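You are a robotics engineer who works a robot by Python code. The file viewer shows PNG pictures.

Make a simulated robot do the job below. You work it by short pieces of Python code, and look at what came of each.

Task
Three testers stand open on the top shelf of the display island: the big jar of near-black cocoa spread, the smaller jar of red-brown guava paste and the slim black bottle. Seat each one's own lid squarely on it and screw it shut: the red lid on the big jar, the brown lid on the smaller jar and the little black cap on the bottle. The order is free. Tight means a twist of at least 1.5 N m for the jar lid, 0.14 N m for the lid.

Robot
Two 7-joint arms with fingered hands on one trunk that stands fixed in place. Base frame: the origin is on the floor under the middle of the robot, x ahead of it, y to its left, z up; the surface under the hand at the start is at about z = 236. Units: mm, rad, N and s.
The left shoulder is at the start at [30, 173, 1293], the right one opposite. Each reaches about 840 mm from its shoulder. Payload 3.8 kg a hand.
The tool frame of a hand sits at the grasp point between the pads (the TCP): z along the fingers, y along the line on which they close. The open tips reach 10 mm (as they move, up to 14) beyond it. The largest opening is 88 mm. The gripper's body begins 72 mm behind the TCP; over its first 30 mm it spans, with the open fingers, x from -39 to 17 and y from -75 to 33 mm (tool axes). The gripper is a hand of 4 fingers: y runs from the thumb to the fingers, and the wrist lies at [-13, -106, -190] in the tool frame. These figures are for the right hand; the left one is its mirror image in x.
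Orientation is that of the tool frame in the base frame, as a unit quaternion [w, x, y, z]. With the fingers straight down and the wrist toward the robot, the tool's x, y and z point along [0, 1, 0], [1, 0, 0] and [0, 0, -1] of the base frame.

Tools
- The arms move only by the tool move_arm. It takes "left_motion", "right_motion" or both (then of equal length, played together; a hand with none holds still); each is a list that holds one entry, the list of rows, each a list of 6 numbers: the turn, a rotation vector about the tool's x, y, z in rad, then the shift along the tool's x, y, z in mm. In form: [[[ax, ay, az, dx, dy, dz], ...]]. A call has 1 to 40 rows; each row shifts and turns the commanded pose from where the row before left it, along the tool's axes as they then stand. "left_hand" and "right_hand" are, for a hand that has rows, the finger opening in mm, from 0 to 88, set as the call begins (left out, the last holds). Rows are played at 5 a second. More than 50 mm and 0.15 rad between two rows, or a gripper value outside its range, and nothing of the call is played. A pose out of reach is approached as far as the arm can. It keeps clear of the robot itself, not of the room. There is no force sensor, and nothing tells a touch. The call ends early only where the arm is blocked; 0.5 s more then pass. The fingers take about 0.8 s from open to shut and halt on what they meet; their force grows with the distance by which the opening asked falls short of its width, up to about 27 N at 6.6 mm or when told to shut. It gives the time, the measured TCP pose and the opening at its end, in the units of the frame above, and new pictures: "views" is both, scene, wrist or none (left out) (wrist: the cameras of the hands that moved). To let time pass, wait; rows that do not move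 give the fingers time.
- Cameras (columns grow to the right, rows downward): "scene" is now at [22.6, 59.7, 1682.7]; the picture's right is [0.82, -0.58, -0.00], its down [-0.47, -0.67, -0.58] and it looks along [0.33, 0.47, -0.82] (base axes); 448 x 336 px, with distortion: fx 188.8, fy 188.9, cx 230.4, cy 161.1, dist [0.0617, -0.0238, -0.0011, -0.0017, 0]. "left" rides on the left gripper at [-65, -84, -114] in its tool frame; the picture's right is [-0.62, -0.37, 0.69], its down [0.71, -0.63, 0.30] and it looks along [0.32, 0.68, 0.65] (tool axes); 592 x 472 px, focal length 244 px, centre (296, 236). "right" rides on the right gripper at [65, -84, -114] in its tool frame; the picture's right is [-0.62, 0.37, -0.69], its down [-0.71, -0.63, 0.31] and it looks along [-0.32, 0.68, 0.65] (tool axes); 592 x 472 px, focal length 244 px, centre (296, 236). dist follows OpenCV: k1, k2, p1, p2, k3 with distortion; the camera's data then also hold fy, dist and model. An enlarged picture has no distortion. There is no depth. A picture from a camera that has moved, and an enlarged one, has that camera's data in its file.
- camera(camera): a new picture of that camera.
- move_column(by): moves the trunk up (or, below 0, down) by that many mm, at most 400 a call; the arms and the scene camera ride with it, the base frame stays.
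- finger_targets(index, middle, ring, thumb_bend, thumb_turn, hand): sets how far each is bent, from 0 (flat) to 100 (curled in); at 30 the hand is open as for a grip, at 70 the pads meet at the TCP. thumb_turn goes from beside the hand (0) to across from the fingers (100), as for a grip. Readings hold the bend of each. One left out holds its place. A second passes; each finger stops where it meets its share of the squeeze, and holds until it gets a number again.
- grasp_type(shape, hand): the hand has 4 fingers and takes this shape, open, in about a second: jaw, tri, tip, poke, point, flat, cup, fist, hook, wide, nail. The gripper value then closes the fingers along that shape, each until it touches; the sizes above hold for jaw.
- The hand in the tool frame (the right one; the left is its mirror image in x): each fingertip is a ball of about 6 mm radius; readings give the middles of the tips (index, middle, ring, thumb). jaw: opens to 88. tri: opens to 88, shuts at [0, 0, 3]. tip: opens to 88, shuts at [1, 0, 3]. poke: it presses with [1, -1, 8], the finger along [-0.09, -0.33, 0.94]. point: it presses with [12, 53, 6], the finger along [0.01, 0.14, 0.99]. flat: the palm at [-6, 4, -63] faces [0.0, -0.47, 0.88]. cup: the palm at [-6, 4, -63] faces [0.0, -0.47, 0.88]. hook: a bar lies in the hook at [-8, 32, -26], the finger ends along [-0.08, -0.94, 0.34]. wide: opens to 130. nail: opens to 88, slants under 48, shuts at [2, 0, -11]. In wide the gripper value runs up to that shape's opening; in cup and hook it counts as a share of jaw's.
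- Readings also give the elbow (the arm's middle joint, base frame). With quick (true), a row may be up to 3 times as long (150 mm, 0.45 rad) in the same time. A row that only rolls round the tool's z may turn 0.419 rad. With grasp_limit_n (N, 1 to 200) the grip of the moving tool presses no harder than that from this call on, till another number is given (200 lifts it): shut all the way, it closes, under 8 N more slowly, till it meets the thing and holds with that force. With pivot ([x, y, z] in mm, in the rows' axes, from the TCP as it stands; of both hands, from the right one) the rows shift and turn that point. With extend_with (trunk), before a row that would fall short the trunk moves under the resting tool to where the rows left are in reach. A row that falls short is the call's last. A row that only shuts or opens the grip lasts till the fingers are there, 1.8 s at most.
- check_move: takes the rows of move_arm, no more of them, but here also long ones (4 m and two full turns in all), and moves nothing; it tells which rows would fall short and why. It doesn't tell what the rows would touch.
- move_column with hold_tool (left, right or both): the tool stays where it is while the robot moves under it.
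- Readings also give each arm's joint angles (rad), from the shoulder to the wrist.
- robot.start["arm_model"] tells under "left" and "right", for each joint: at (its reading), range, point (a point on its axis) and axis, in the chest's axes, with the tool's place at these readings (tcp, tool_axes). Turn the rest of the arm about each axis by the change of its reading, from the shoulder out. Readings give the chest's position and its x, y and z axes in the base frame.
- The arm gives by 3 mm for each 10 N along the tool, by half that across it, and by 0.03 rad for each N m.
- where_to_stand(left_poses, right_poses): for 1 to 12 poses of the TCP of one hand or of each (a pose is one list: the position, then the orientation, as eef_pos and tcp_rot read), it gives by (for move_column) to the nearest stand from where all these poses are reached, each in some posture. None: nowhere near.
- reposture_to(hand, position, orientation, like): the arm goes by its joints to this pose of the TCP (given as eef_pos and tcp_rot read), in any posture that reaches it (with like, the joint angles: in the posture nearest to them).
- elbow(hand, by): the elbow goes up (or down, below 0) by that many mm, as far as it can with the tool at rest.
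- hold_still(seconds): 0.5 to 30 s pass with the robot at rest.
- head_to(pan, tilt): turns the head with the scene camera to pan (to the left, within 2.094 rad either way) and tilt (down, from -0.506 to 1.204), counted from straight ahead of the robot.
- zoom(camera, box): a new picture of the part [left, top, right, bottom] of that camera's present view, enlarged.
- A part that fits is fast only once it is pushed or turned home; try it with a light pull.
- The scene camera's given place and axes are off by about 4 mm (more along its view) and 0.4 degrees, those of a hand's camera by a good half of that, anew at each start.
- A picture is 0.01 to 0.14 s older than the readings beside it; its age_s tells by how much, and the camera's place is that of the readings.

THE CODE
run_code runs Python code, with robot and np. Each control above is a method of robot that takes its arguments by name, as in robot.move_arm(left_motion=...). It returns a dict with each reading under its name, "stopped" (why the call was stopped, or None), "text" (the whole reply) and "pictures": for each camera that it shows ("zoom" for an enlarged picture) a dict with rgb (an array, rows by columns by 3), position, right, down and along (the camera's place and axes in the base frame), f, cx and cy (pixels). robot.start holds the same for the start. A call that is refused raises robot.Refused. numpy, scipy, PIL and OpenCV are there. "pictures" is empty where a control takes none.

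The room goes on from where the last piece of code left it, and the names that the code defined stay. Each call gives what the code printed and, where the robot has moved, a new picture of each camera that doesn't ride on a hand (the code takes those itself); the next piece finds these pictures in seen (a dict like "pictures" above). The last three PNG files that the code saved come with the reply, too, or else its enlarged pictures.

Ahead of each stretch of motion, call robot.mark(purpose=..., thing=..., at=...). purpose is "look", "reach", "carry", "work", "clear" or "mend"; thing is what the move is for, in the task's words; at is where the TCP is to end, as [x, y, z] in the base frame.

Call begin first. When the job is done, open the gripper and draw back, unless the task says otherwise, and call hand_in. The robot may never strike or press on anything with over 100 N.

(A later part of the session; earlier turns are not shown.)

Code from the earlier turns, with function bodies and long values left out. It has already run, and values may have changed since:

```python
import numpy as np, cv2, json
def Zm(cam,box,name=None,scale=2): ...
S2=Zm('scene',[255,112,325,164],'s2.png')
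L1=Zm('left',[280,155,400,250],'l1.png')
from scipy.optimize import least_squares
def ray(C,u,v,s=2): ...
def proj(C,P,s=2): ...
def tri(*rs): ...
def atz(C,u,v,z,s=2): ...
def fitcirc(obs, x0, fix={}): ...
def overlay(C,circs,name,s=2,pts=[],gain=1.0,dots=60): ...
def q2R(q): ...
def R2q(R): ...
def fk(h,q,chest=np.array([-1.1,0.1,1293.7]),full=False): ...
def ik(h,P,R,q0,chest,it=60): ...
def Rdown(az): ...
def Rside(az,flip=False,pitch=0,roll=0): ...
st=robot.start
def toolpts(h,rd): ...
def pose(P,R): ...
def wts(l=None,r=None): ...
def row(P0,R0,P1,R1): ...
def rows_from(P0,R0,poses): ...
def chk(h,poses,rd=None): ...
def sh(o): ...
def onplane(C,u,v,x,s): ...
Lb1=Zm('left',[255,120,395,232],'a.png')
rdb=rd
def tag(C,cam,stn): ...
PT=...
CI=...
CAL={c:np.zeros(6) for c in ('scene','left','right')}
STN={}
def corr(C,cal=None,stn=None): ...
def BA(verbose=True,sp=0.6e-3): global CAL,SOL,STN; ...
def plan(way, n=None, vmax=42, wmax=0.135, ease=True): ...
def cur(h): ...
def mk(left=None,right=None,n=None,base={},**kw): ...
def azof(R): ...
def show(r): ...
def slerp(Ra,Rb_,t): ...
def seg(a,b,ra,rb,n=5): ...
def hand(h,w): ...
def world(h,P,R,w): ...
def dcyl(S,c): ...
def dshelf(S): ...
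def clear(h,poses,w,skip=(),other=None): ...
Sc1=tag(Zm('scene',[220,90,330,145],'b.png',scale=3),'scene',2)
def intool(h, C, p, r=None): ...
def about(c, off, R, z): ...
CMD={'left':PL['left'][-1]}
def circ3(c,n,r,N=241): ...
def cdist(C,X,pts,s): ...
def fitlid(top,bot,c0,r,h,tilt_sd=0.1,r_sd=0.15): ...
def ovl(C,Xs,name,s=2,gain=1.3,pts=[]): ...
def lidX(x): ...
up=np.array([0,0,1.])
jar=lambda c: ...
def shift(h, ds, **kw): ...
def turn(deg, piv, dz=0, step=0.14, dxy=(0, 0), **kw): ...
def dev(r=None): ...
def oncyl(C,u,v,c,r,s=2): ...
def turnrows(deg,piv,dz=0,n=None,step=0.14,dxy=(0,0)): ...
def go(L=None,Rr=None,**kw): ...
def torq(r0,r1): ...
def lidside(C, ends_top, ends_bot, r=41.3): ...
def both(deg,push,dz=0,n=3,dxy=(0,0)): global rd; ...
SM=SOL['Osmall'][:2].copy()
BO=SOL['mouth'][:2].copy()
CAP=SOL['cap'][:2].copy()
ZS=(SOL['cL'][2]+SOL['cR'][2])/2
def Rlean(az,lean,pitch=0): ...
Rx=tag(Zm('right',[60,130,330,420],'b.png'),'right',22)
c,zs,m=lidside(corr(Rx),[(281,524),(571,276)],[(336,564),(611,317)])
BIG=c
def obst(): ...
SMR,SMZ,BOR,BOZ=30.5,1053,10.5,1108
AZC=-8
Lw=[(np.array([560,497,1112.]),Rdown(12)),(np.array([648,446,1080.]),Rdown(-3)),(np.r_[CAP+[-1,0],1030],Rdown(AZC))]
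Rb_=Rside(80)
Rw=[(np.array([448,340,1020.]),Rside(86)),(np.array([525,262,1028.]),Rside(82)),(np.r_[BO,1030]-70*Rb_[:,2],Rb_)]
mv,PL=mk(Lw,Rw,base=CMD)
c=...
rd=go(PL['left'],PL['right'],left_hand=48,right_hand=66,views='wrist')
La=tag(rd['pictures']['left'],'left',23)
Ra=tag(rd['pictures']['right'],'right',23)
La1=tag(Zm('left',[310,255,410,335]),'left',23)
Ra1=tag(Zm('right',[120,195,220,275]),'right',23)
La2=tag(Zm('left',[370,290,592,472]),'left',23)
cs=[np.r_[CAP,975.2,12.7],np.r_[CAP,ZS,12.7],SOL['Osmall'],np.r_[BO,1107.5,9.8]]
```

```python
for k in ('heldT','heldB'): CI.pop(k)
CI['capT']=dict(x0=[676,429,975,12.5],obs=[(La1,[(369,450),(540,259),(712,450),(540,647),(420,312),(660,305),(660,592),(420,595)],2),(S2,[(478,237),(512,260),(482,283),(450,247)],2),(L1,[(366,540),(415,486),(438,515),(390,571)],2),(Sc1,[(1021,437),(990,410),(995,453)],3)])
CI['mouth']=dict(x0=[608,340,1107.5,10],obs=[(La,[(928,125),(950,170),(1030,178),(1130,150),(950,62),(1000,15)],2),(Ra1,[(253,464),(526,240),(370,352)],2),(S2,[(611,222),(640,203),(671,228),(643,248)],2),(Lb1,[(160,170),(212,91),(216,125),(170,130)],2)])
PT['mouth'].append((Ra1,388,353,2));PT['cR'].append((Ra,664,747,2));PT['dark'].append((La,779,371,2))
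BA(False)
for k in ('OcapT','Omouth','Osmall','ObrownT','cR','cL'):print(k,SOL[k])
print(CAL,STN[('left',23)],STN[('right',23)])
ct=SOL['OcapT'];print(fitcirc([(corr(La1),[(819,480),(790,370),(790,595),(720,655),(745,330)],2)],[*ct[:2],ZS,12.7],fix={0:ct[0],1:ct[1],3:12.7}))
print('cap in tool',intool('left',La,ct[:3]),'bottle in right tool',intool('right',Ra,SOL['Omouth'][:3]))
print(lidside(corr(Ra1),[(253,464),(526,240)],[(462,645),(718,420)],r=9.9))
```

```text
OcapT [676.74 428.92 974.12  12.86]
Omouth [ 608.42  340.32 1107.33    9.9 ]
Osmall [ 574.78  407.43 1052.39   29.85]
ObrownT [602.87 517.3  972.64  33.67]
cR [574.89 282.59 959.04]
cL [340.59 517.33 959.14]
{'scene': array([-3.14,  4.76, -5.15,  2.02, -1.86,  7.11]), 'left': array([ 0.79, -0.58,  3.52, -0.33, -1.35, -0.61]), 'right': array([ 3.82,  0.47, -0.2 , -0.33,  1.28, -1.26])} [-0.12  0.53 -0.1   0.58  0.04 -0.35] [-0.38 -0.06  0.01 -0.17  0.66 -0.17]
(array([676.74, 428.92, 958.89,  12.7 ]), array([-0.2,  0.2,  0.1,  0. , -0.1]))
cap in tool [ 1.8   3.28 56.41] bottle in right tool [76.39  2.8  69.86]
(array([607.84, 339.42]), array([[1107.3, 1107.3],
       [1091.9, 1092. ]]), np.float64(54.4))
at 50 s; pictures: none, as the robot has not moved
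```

```python
CAP=SOL['OcapT'][:2].copy();BO=SOL['Omouth'][:2].copy();SM=SOL['Osmall'][:2].copy();BROWN=SOL['ObrownT'][:2].copy();ZS=959.0
Rl=Rdown(AZC-1);Pl=about(CAP,(2,0),Rl,ZS+12.3)-[.3,.7,0]
Pr=np.r_[BO,1030]-2.5*Rb_[:,2]+[1,-.3,0]
mv,PL=mk([(Pl+[0,0,25],Rl),(Pl,Rl)],[(Pr-30*Rb_[:,2],Rb_),(Pr,Rb_)],base=CMD,n=4)
print(clear('left',PL['left'],48,other=PL['right']),clear('right',PL['right'],66));o=robot.check_move(**mv);print(sh(o)[0])
assert o['text'].startswith('every')
rd=go(PL['left'],PL['right']);show(rd);dev()
Lb_=tag(Zm('left',[260,215,400,365]),'left',24);Rb2=tag(Zm('right',[130,130,360,400]),'right',24)
cs=[SOL['OcapT'],np.r_[CAP,ZS,12.7],SOL['Omouth'],np.r_[BO,1030,20.2]]
P,R=cur('left');overlay(corr(Lb_),cs[:2],'a.png',gain=1.6,dots=40,pts=[P+R@np.array(p) for p in rd['left_fingertips']]);print(R.T@(SOL['OcapT'][:3]-P))
P,R=cur('right');overlay(corr(Rb2),cs[2:],'b.png',gain=1.6,dots=40);print(R.T@(SOL['Omouth'][:3]-P))
```

```text
{'big': (95.5, 'wrist', 3), 'small': (18.8, 'wrist', 3), 'bottle': (13.5, 'cam', 3), 'shelf': (2.3, 'fing', 3), 'other': (44.5, 'cam', 3)} {'big': (202.8, 'thumb', 3), 'small': (18.1, 'thumb', 3), 'bottle': (9.6, 'thumb', 3), 'shelf': (38.7, 'palm', 3)}
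every row is in reach
t 51.3 stopped None chest [1.3, -0.3, 1162.7]
left [677.3 428.5 971.7] yaz -9.0 z [-0.005, -0.007, -1.0] w 46.8 bend [49.0, 48.0, 48.0, 49.0, 100.0] q [0.665, 1.211, 0.812, 0.588, -0.789, 0.84, -0.501] elb [286.0, 366.9, 1189.3]
right [ 610.1  337.1 1028.9] yaz -10.0 z [0.174, 0.985, 0.001] w 67.3 bend [40.0, 40.0, 40.0, 39.0, 99.0] q [-0.796, 1.606, -0.489, 1.007, -0.038, -0.794, 1.833] elb [269.5, 45.3, 1198.9]
["left joints allow a turn about the tool's z of: [0.0, -1.396]", "right joints allow a turn about the tool's z of: [0.873, -0.698]"]
left meas-cmd [1.17 2.26 0.4 ] rot(mrad) [-6.72  4.79 -0.15] | fk-cmd [0.3 2.3 1.3] [-6.58  3.54  2.04]
right meas-ref [ 1.11 -0.46 -1.1 ] rot(mrad) [ 1.08  0.91 -0.63]
[ 0.31 -0.62 -2.42]
[78.43 -2.3   2.95]
at 51 s; pictures: scene, a.png, b.png
```

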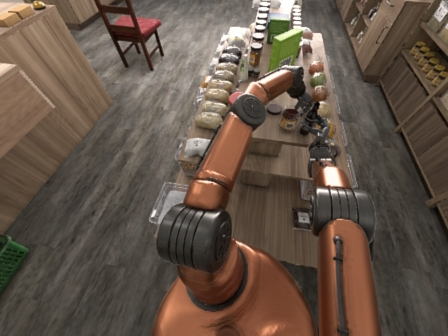

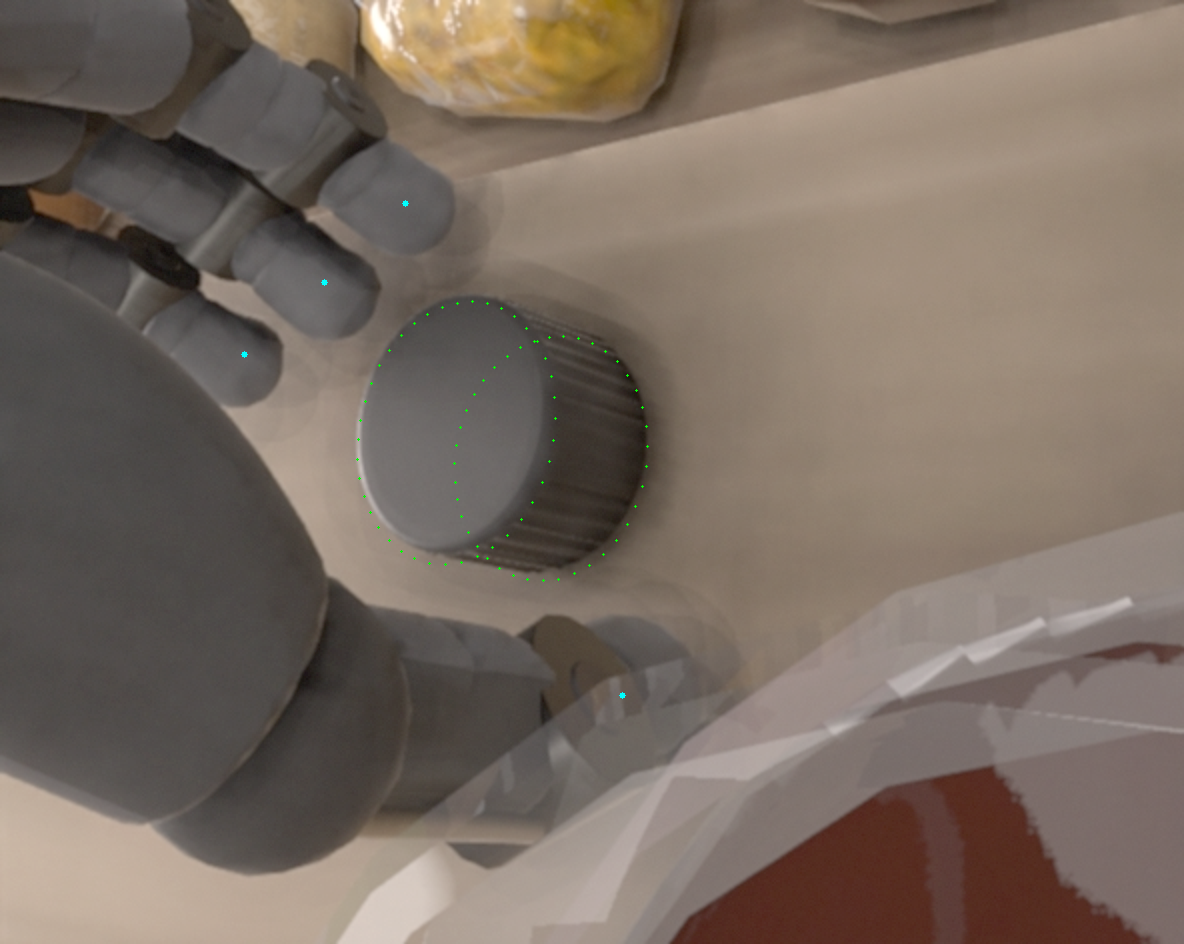

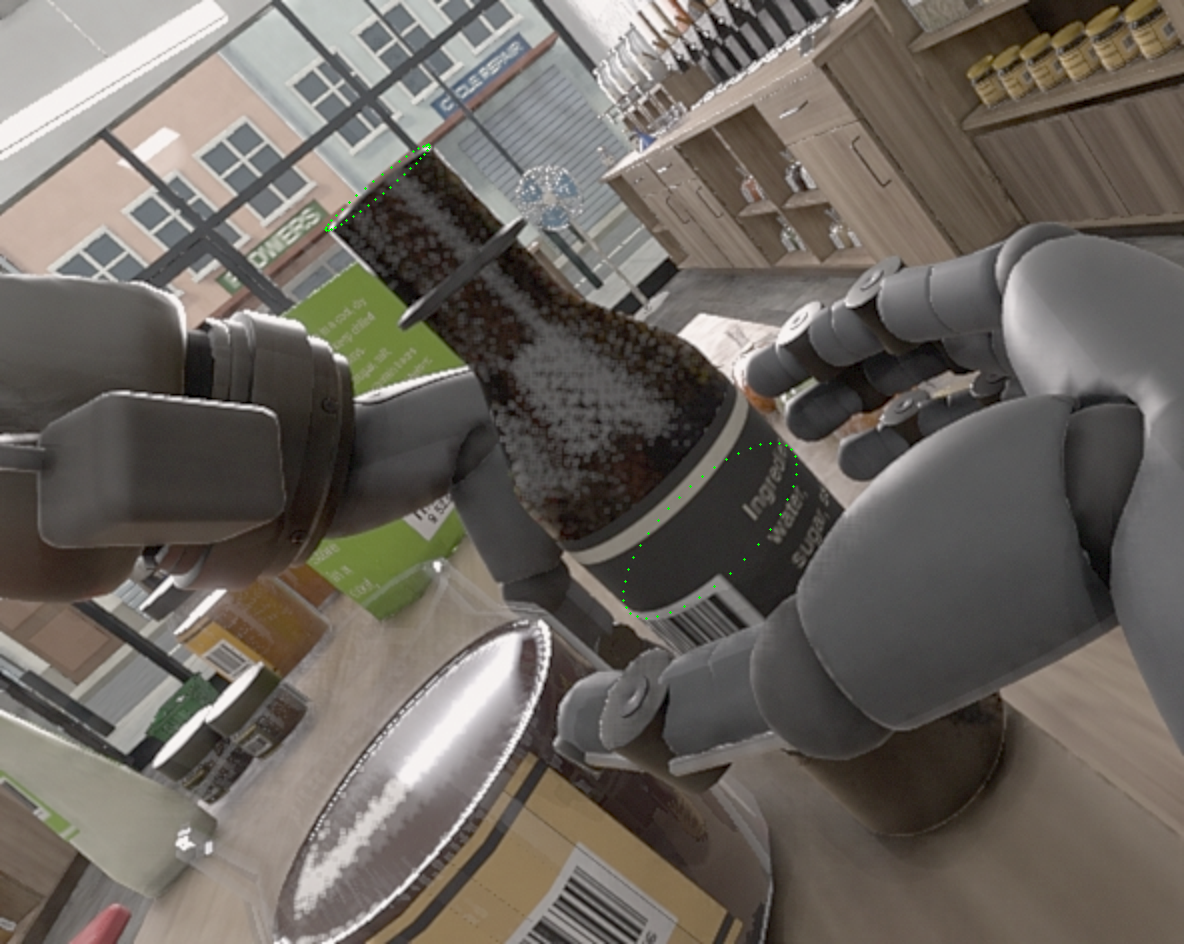

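```python
Pl,Rl=CMD['left'];Pr,Rr=CMD['right']
rd=go([(Pl+Rl@np.array([-1.5,.3,1.0]),Rl)],[(Pr+Rr@np.array([0,-1.7,0]),Rr)])
rd=robot.move_arm(left_motion=[[[0]*6]],right_motion=[[[0]*6]],left_hand=0,right_hand=0,grasp_limit_n=18)
show(rd);dev();print(rd['left_fingertips'],rd['right_fingertips'])
Lb_=tag(Zm('left',[260,215,400,365]),'left',25);Rb2=tag(Zm('right',[130,130,360,400]),'right',25)
P,R=cur('left');overlay(corr(Lb_),cs[:2],'a.png',gain=1.6,dots=40,pts=[P+R@np.array(p) for p in rd['left_fingertips']]);print(R.T@(SOL['OcapT'][:3]-P))
P,R=cur('right');overlay(corr(Rb2),cs[2:],'b.png',gain=1.6,dots=40);print(R.T@(SOL['Omouth'][:3]-P))
```

```text
t 54.9 stopped None chest [1.4, -0.2, 1162.7]
left [675.6 427.3 970.9] yaz -9.0 z [-0.005, -0.007, -1.0] w 17.2 bend [61.0, 63.0, 68.0, 61.0, 100.0] q [0.66, 1.215, 0.812, 0.581, -0.789, 0.841, -0.503] elb [291.0, 364.8, 1188.1]
right [ 606.5  338.5 1030.3] yaz -10.0 z [0.174, 0.985, -0.001] w 30.5 bend [57.0, 57.0, 56.0, 55.0, 100.0] q [-0.803, 1.599, -0.487, 1.021, -0.035, -0.798, 1.827] elb [267.2, 45.5, 1199.2]
["left joints allow a turn about the tool's z of: [0.0, -1.396]", "right joints allow a turn about the tool's z of: [0.873, -0.698]"]
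left meas-cmd [-0.59  2.59  0.6 ] rot(mrad) [-6.72  4.79 -0.15] | fk-cmd [1.62 2.42 2.01] [-6.54  2.56  0.51]
right meas-ref [-0.81  0.64  0.3 ] rot(mrad) [-0.91  1.08 -0.81]
[[-4.0, 15.7, 2.8], [9.2, 13.6, 2.8], [23.1, 9.3, -0.4], [-1.3, -14.9, 1.9]] [[5.1, 19.6, 3.0], [-9.4, 21.2, 2.6], [-22.5, 21.8, -0.7], [0.8, -25.1, 2.2]]
[ 1.75  0.87 -3.24]
[77.04  1.5   2.05]
at 55 s; pictures: scene, a.png, b.png
```

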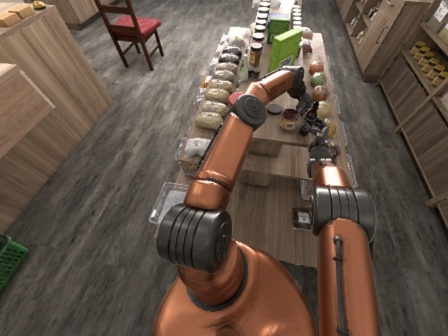

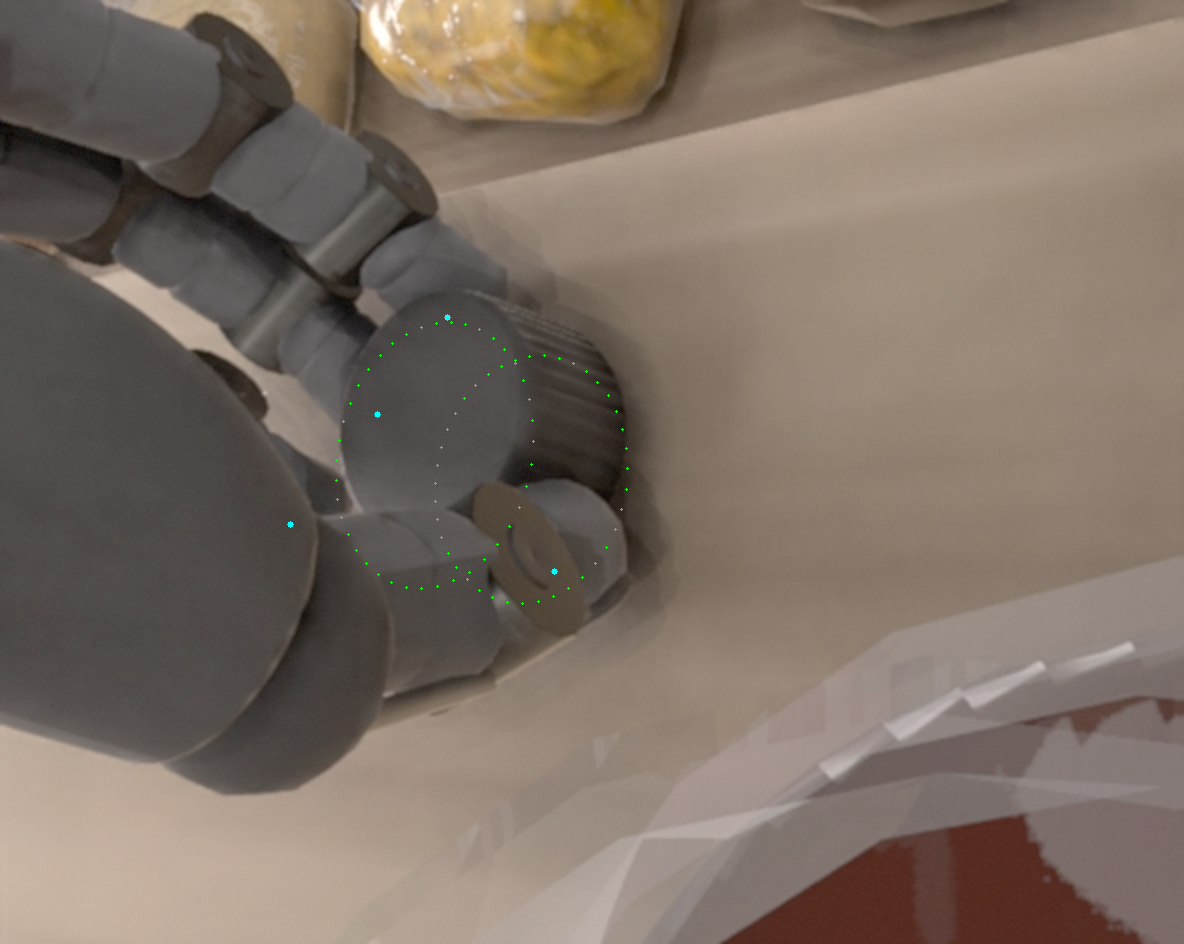

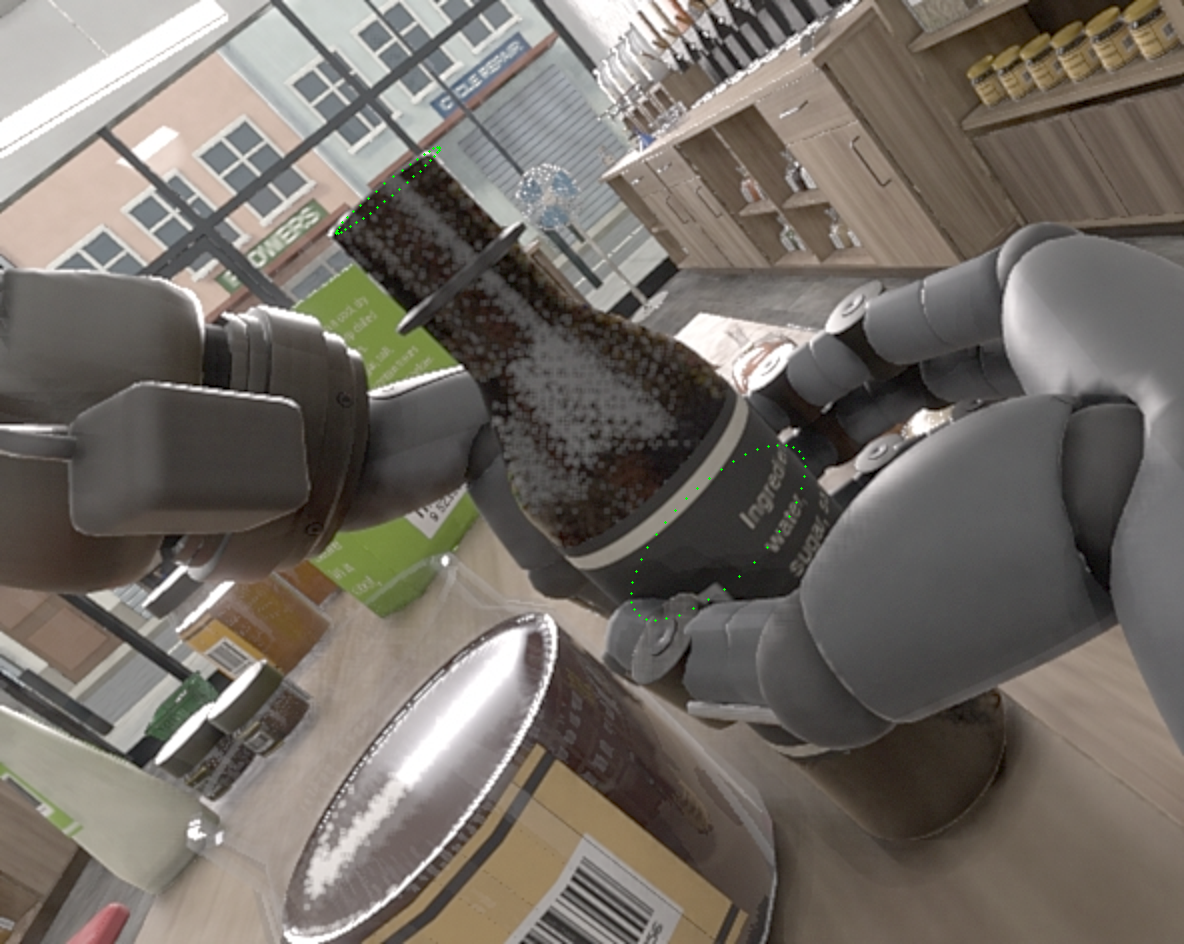

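```python
def camtool(C,h,r):
    P,R=toolpts(h,r);return R.T@(C['position']-P),R.T@C['along']
print(camtool(Lb_,'left',rd),camtool(Rb2,'right',rd),camtool(st['pictures']['left'],'left',st),camtool(Lb1,'left',rdb))
rr_=robot.camera(camera='left');print([k for k in rr_.keys()]);print(rr_['text'])
print(camtool(rr_['pictures']['left'],'left',rd))
AZ0=112
off=(0,0.5)
P,R=CMD['left']
Lw=[(P+[0,0,60],Rdown(-8)),(np.array([668,420,1100.]),Rdown(2)),(np.array([640,385,1138.]),Rdown(45)),(about(BO,off,Rdown(AZ0),1128),Rdown(AZ0))]
mv,PL=mk(Lw,base=CMD)
for i,(p,r) in enumerate(PL['left']): print(np.round(p),round(azof(r)),{k:v[:2] for k,v in clear('left',[(p,r)],25,skip=('big','shelf'),other=[CMD['right']]).items()})
turnp=[(about(BO,off,Rdown(a),1104),Rdown(a)) for a in np.arange(AZ0,-100,-10)]
print(sh(robot.check_move(left_motion=[rows_from(*CMD['left'],PL['left']+turnp)])))
```

```text
(array([ -65.25,  -81.02, -112.82]), array([0.33, 0.68, 0.65])) (array([  63.5 ,  -81.19, -113.66]), array([-0.32,  0.68,  0.65])) (array([ -63.94,  -81.46, -113.28]), array([0.32, 0.68, 0.65])) (array([ -64.04,  -81.76, -113.68]), array([0.32, 0.68, 0.65]))
['stopped', 'text', 'taken', 'pictures']
taken
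(array([ -65.25,  -81.02, -112.82]), array([0.33, 0.68, 0.65]))
[676. 425. 993.] -9 {'small': (33.1, 'palm'), 'bottle': (15.9, 'cam'), 'other': (63.8, 'cam')}
[ 676.  425. 1034.] -8 {'small': (39.7, 'thumb'), 'bottle': (37.1, 'cam'), 'other': (78.2, 'fing')}
[ 672.  422. 1081.] -3 {'small': (47.8, 'thumb'), 'bottle': (65.8, 'thumb'), 'other': (86.9, 'fing')}
[ 666.  419. 1105.] 5 {'small': (58.1, 'thumb'), 'bottle': (64.6, 'thumb'), 'other': (96.9, 'fing')}
[ 661.  413. 1116.] 12 {'small': (64.3, 'thumb'), 'bottle': (58.4, 'thumb'), 'other': (100.0, 'thumb')}
[ 656.  407. 1125.] 20 {'small': (70.4, 'thumb'), 'bottle': (50.8, 'thumb'), 'other': (101.7, 'thumb')}
[ 651.  400. 1132.] 27 {'small': (75.7, 'thumb'), 'bottle': (43.7, 'thumb'), 'other': (102.7, 'thumb')}
[ 646.  393. 1136.] 35 {'small': (79.7, 'thumb'), 'bottle': (37.5, 'thumb'), 'other': (102.8, 'thumb')}
[ 641.  387. 1138.] 43 {'small': (82.1, 'thumb'), 'bottle': (32.2, 'thumb'), 'other': (101.9, 'thumb')}
[ 637.  381. 1138.] 50 {'small': (81.9, 'fing'), 'bottle': (27.5, 'thumb'), 'other': (100.2, 'thumb')}
[ 633.  376. 1138.] 58 {'small': (79.9, 'fing'), 'bottle': (24.1, 'thumb'), 'other': (98.8, 'thumb')}
[ 629.  370. 1138.] 65 {'small': (78.6, 'fing'), 'bottle': (22.0, 'thumb'), 'other': (97.3, 'thumb')}
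[ 625.  365. 1137.] 73 {'small': (77.2, 'fing'), 'bottle': (20.9, 'thumb'), 'other': (95.7, 'thumb')}
[ 622.  360. 1137.] 80 {'small': (75.8, 'fing'), 'bottle': (20.0, 'thumb'), 'other': (93.9, 'thumb')}
[ 618.  355. 1135.] 88 {'small': (74.5, 'fing'), 'bottle': (18.9, 'thumb'), 'other': (91.7, 'thumb')}
[ 615.  350. 1134.] 95 {'small': (73.1, 'fing'), 'bottle': (17.4, 'thumb'), 'other': (89.2, 'thumb')}
[ 612.  345. 1132.] 103 {'small': (71.6, 'fing'), 'bottle': (15.8, 'thumb'), 'other': (86.2, 'thumb')}
[ 610.  342. 1129.] 109 {'small': (70.3, 'fing'), 'bottle': (13.9, 'fing'), 'other': (83.3, 'thumb')}
[ 609.  340. 1128.] 112 {'small': (69.7, 'fing'), 'bottle': (12.5, 'fing'), 'other': (81.7, 'thumb')}
Traceback (most recent call last):
  File "code60", line 14, in <module>
    print(sh(robot.check_move(left_motion=[rows_from(*CMD['left'],PL['left']+turnp)])))
             ~~~~~~~~~~~~~~~~^^^^^^^^^^^^^^^^^^^^^^^^^^^^^^^^^^^^^^^^^^^^^^^^^^^^^^^^
Refused: the rows must be a list of 1 to 40 entries
at 55 s; pictures: none, as the robot has not moved
```

```python
turnp=[(about(BO,off,Rdown(a),1104),Rdown(a)) for a in np.arange(AZ0,-90,-10)]
o=robot.check_move(left_motion=[rows_from(*CMD['left'],PL['left']+turnp)]);print(len(PL['left']),sh(o))
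o=robot.check_move(**mv);assert o['text'].startswith('every')
robot.mark(purpose='carry',thing='little black cap',at=PL['left'][-1][0].tolist())
rd=go(PL['left']);show(rd);dev();print(rd['left_fingertips'])
Lc_=tag(Zm('left',[290,235,410,331]),'left',26);Rc_=tag(Zm('right',[140,120,260,216]),'right',26)
P,R=cur('left');ct=P+R@np.array([0,.5,-3.2])
cs=[np.r_[ct,12.9],np.r_[ct[:2],ct[2]-15.2,12.9],SOL['Omouth'],np.r_[BO,1091.3,12.2]]
overlay(corr(Lc_),cs,'a.png',gain=1.8,dots=40);overlay(corr(Rc_),cs,'b.png',gain=1.8,dots=40)
```

```text
19 ['left hand would fall short: row 19, 39, 40 (row 19: the arm is stretched; short by 2.0 mm and 0.052 rad; no clear posture reaches the last pose from here; it does with the tool turned by [0.384, -0.349, 0.0] rad about the base axes; with extend_with the robot looks for a place from which the rows are in reach)']
t 61.1 stopped None chest [1.5, -0.3, 1163.0]
left [ 608.4  342.5 1129.6] yaz 109.7 z [0.002, 0.0, -1.0] w 16.1 bend [63.0, 62.0, 68.0, 62.0, 100.0] q [0.126, 1.26, 1.269, 0.236, -2.231, 1.988, 1.705] elb [341.8, 205.9, 1245.6]
right [ 607.2  337.3 1030.1] yaz -10.1 z [0.175, 0.985, 0.0] w 29.9 bend [57.0, 57.0, 56.0, 55.0, 100.0] q [-0.801, 1.599, -0.487, 1.021, -0.037, -0.799, 1.827] elb [267.0, 48.4, 1202.3]
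["left joints allow a turn about the tool's z of: [0.0, 0.0]"]
left meas-cmd [-0.21  2.64  1.6 ] rot(mrad) [  0.38  -1.96 -40.19] | fk-cmd [-0.3   3.11  2.16] [  1.01  -2.48 -40.66]
right meas-ref [-0.11 -0.56  0.1 ] rot(mrad) [ 0.   -0.   -1.72]
[[-4.6, 14.5, 3.9], [9.9, 15.3, 3.8], [23.1, 9.3, -0.4], [0.1, -15.3, 2.6]]
at 61 s; pictures: scene, a.png, b.png
```

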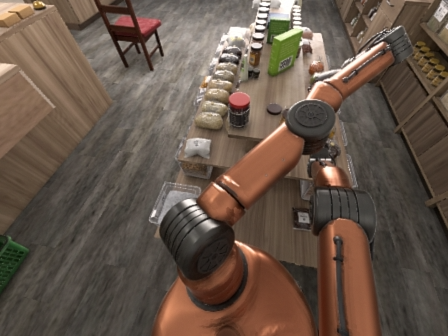

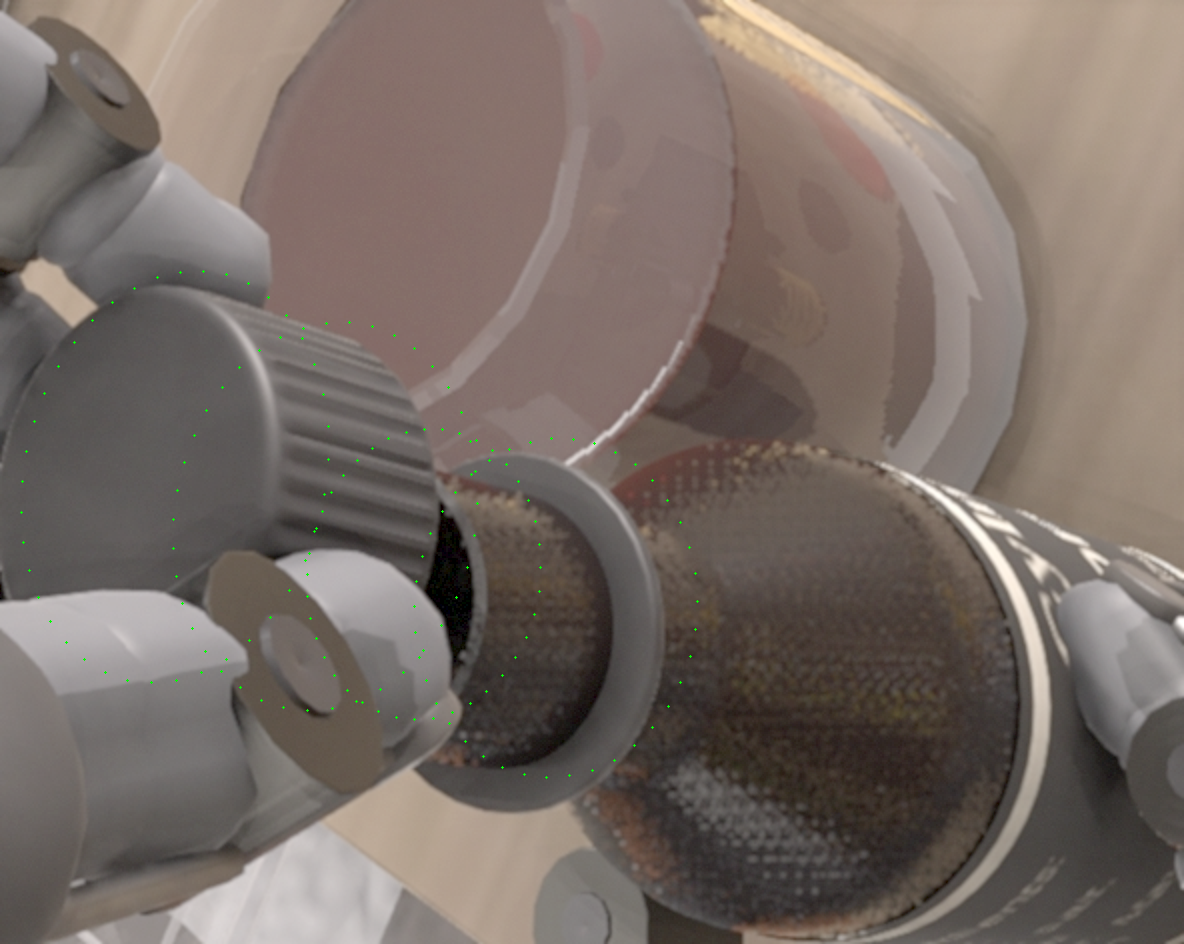

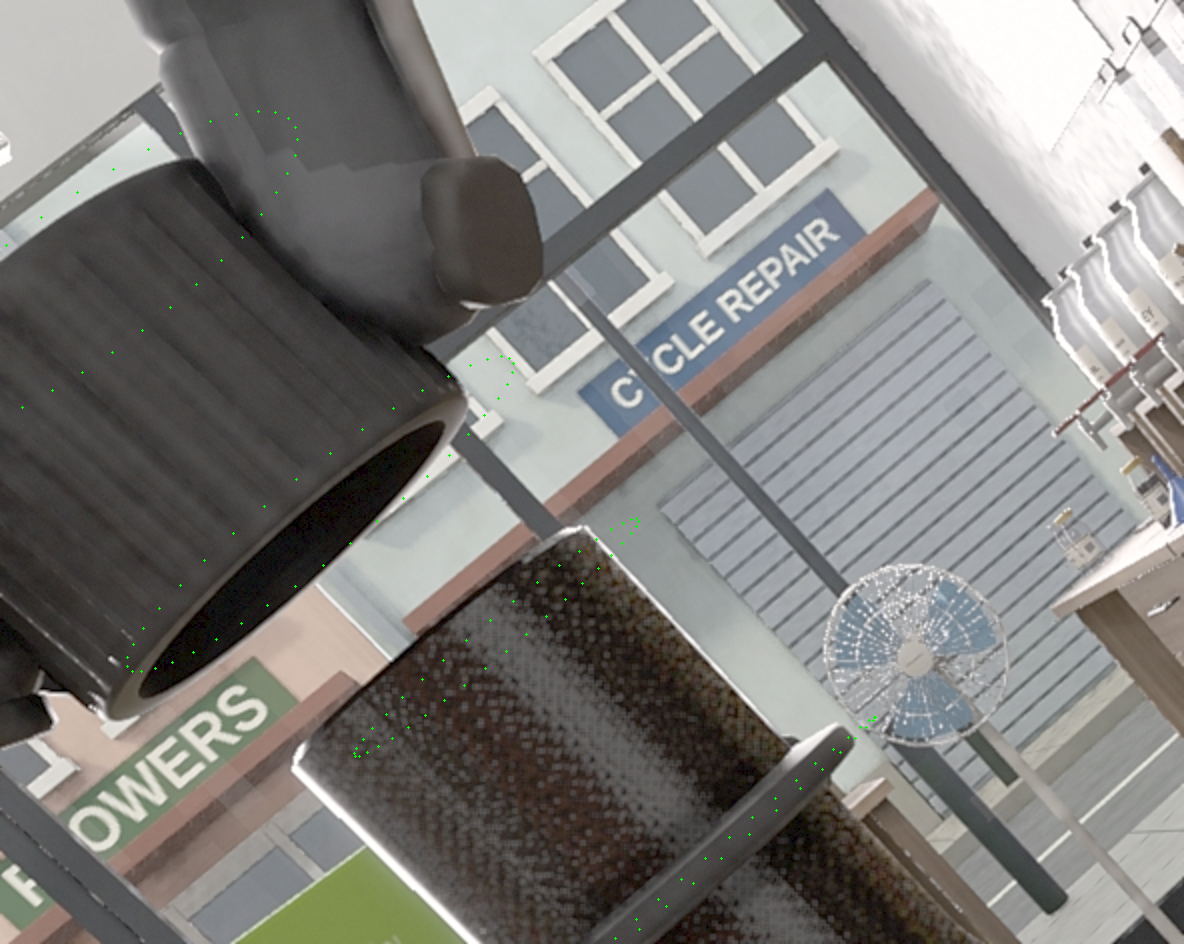

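```python
Rd_=tag(Zm('right',[110,90,370,400]),'right',26);Re_=tag(Zm('right',[110,100,240,215]),'right',26)
cs=[SOL['Omouth'],np.r_[BO,1091.3,12.2],np.r_[BO,1042,20.2],np.r_[BO,ZS+2,20.2]]
overlay(corr(Rd_),cs,'a.png',gain=1.8,dots=40);overlay(corr(Re_),cs,'b.png',gain=1.8,dots=40)
Se=tag(Zm('scene',[280,90,340,145],'c.png'),'scene',26)
print(rd['right_fingertips'],Rc_['position'],Rb2['position'],Rd_['position'])
```

```text
[[5.1, 19.6, 3.0], [-9.2, 21.5, 4.2], [-22.5, 21.8, -0.7], [-0.2, -26.4, 2.3]] [ 504.9  240.4 1095.1] [ 506.8  240.8 1094. ] [ 504.9  240.4 1095.1]
at 61 s; pictures: a.png, b.png, c.png
```

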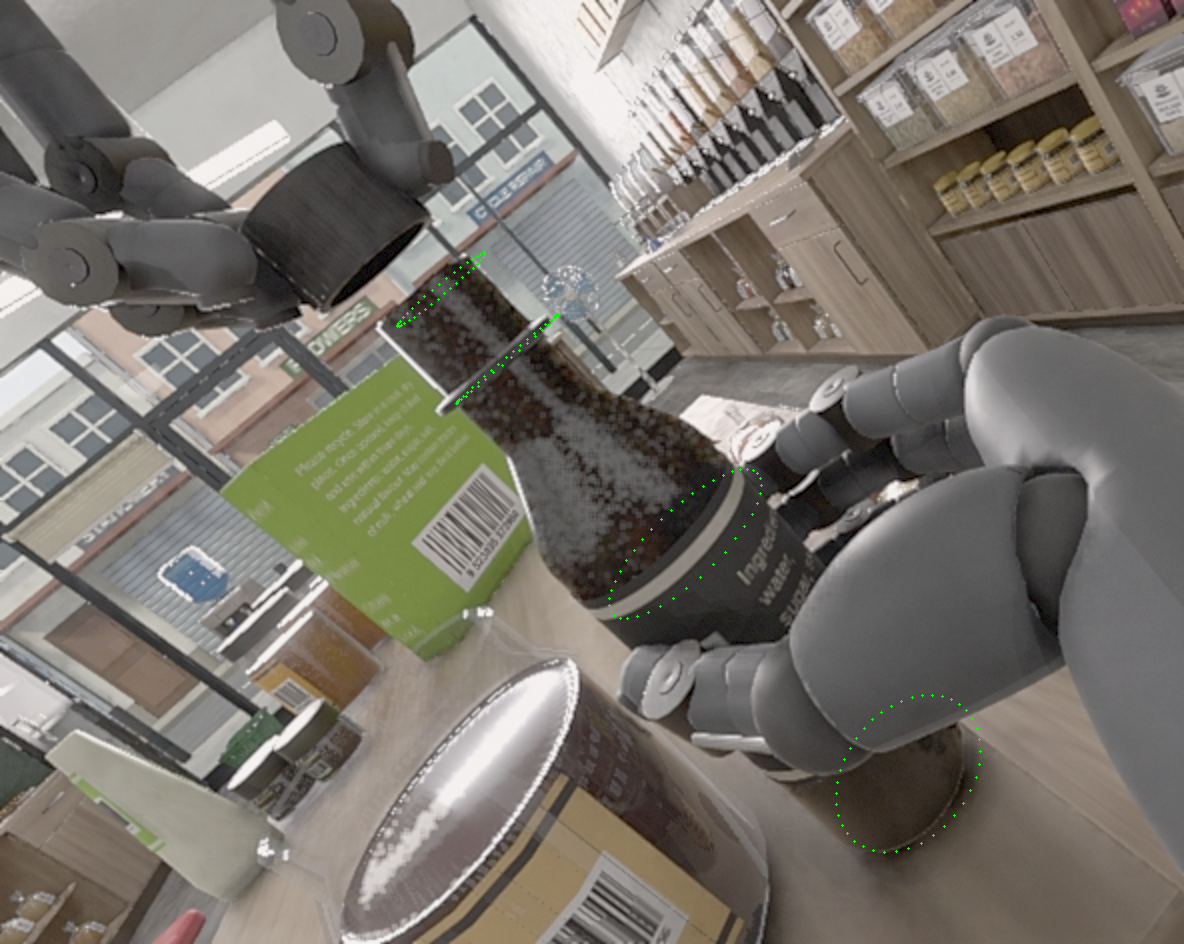

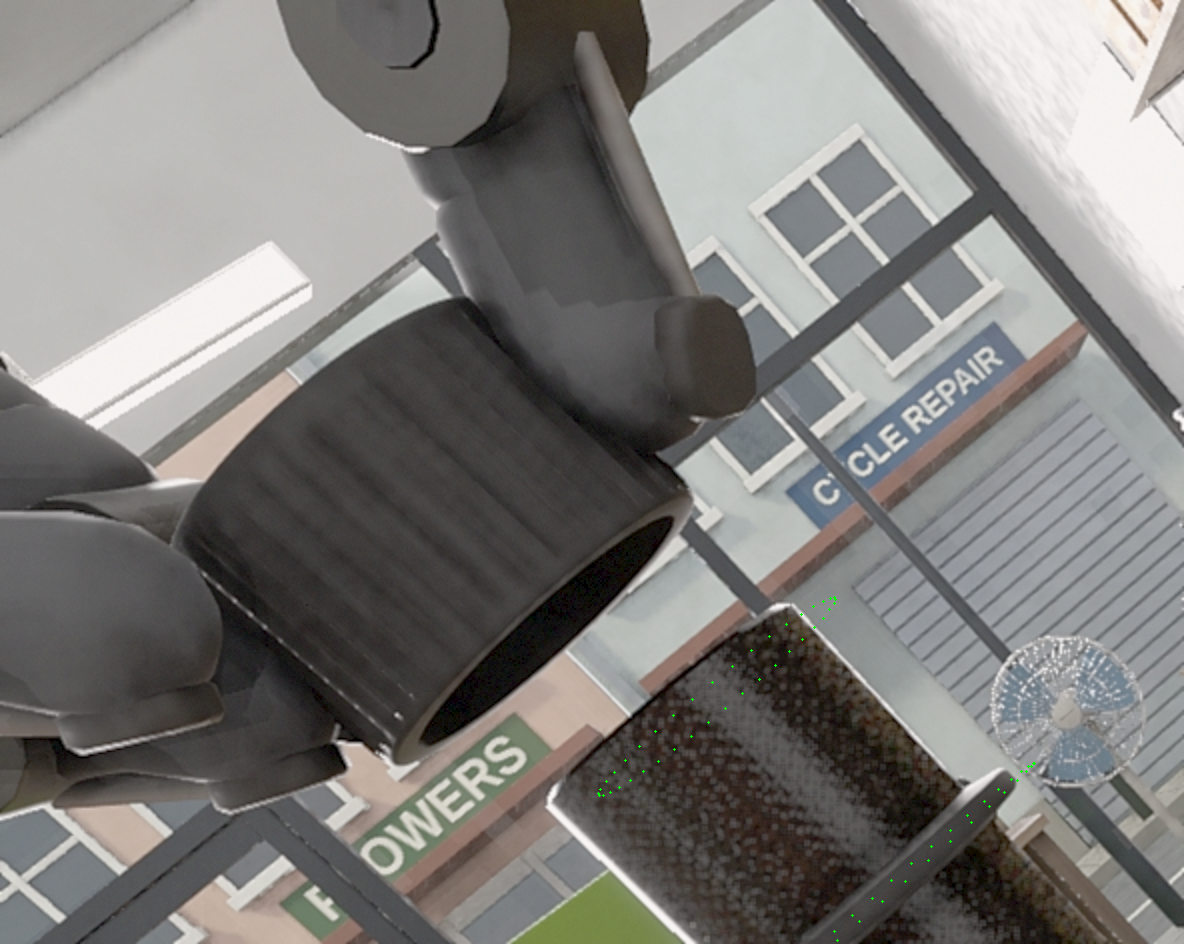

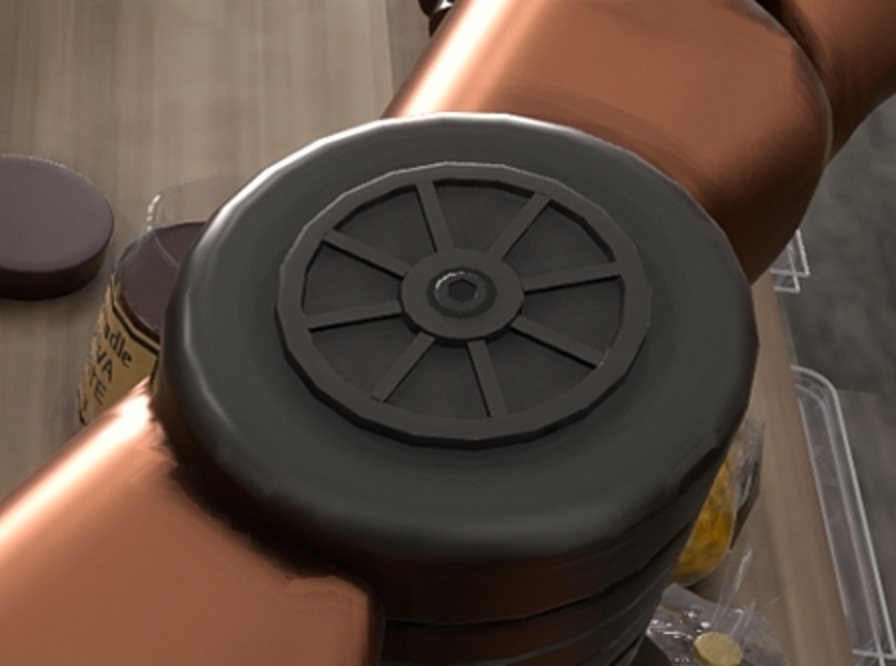

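```python
def relfit(obs,cap0,mou0,r,h,rm,extra={},tilt_sd=.06):
    # obs: list of (cam, {name:pts}); names: top,bot (lid), rim (mouth), or keys of extra {name:(dz,r)}
    cams=sorted({C['cam'] for C,_ in obs})
    def res(x):
        n=np.array([x[3],x[4],1]);n/=np.linalg.norm(n);o=[]
        X={'top':circ3(x[:3],n,r-.25),'bot':circ3(x[:3]-x[8]*n,n,r),'rim':circ3(x[5:8],up,rm)}
        for k,(dz,rr) in extra.items(): X[k]=circ3(x[5:8]+[0,0,dz],up,rr)
        for C,d in obs:
            i=cams.index(C['cam']);D=dict(corr(C,stn={}));D['position']=D['position']+x[9+3*i:12+3*i]
            for k,p in d.items(): o+=list(cdist(D,X[k],p,2)/3)
        return o+[x[3]/tilt_sd,x[4]/tilt_sd,(x[8]-h)/.4]+list(x[9:]/1.5)
    x0=np.r_[cap0,0,0,mou0,h,np.zeros(3*len(cams))]
    o=least_squares(res,x0,loss='soft_l1',x_scale=[1,1,1,.03,.03]+[1]*(len(x0)-5))
    x=o.x;n=np.array([x[3],x[4],1]);n/=np.linalg.norm(n)
    print('top',x[:3],'tilt deg',np.degrees(x[3:5]),'mouth',x[5:8],'h',round(x[8],2),'cams',x[9:]);print('bottom - mouth',x[:3]-x[8]*n-x[5:8],'res',np.round(o.fun,1))
    return x
obs=[(Re_,{'top':[(174,545),(470,298),(300,385),(220,465),(390,325)],'bot':[(392,763),(692,497),(570,648),(540,597)],'rim':[(548,797),(793,604),(660,685)]}),
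(Lc_,{'top':[(165,286),(280,450),(2,500),(250,340),(60,350),(265,530)],'bot':[(441,500),(400,385),(428,585)],'rim':[(488,590),(470,520),(470,665)],'ring':[(665,625),(520,453),(520,811),(620,502),(620,768),(430,778)]})]
x=relfit(obs,[608,343,1132],[607,341,1107.3],12.9,15.2,9.95,extra={'ring':(-16.0,12.0)})
```

```text
top [ 604.43  343.63 1132.32] tilt deg [-3.35  2.85] mouth [ 605.15  338.63 1109.43] h 15.06 cams [-1.03  0.42 -0.8   1.03 -0.42  0.8 ]
bottom - mouth [0.16 4.26 7.87] res [-0.8 -0.5  1.3  1.2  0.  -0.6 -0.6 -0.9 -2.1 -0.2  0.2 -0.1  0.6  1.3 -0.4  0.1 -0.4  0.2 -0.2 -1.8 -0.4 -2.8 -2.3 -4.5  3.8  6.   0.7  5.   4.3  0.2 -1.
  0.8 -0.3 -0.7  0.3 -0.5  0.7 -0.3  0.5]
at 61 s; pictures: none, as the robot has not moved
```

```python
for rr in (12.5,13.0):
    print(rr);x=relfit(obs,[608,343,1132],[607,341,1107.3],12.9,15.2,9.95,extra={'ring':(-16.2,rr)})
Lf_=tag(Zm('left',[275,245,375,325]),'left',26)
n=np.array([x[3],x[4],1]);n/=np.linalg.norm(n)
X=[circ3(x[:3],n,12.7),circ3(x[:3]-x[8]*n,n,12.9),circ3(x[5:8],up,9.95),circ3(x[5:8]-[0,0,16.2],up,13)]
D=dict(corr(Lf_,stn={}));D['position']=D['position']+x[9:12];ovl(D,X,'a.png',gain=1.9)
D=dict(corr(Re_,stn={}));D['position']=D['position']+x[12:15];ovl(D,X,'b.png',gain=1.9)
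```

```text
12.5
top [ 604.15  343.75 1131.93] tilt deg [-2.65  2.35] mouth [ 605.02  339.08 1109.09] h 15.29 cams [-0.73  0.13 -0.44  0.73 -0.13  0.44]
bottom - mouth [-0.17  4.05  7.57] res [-1.5 -0.3  1.3  0.7  0.4 -0.5 -1.3 -2.4 -0.5 -0.1  0.2 -0.1  0.8  0.8 -0.7  0.1 -0.7 -0.3 -0.2 -1.5 -0.3 -2.2 -2.8 -3.   2.1  2.1  0.9  1.8  3.9 -0.1 -0.8
  0.7  0.2 -0.5  0.1 -0.3  0.5 -0.1  0.3]
13.0
top [ 604.15  344.36 1131.53] tilt deg [-2.46  2.05] mouth [ 604.81  339.78 1108.43] h 15.45 cams [ 0.08  0.12  0.29 -0.08 -0.12 -0.29]
bottom - mouth [0.01 4.03 7.67] res [-1.5 -0.5  1.1  0.5  0.4 -0.5 -0.9 -2.2 -0.4 -0.   0.3  0.1  0.9  0.7 -0.1 -0.  -0.5 -0.4  0.  -1.5  0.1 -1.3 -2.2 -1.7  1.5 -0.3 -0.1  0.4  3.5 -1.7 -0.7
  0.6  0.6  0.1  0.1  0.2 -0.1 -0.1 -0.2]
at 61 s; pictures: a.png, b.png
```

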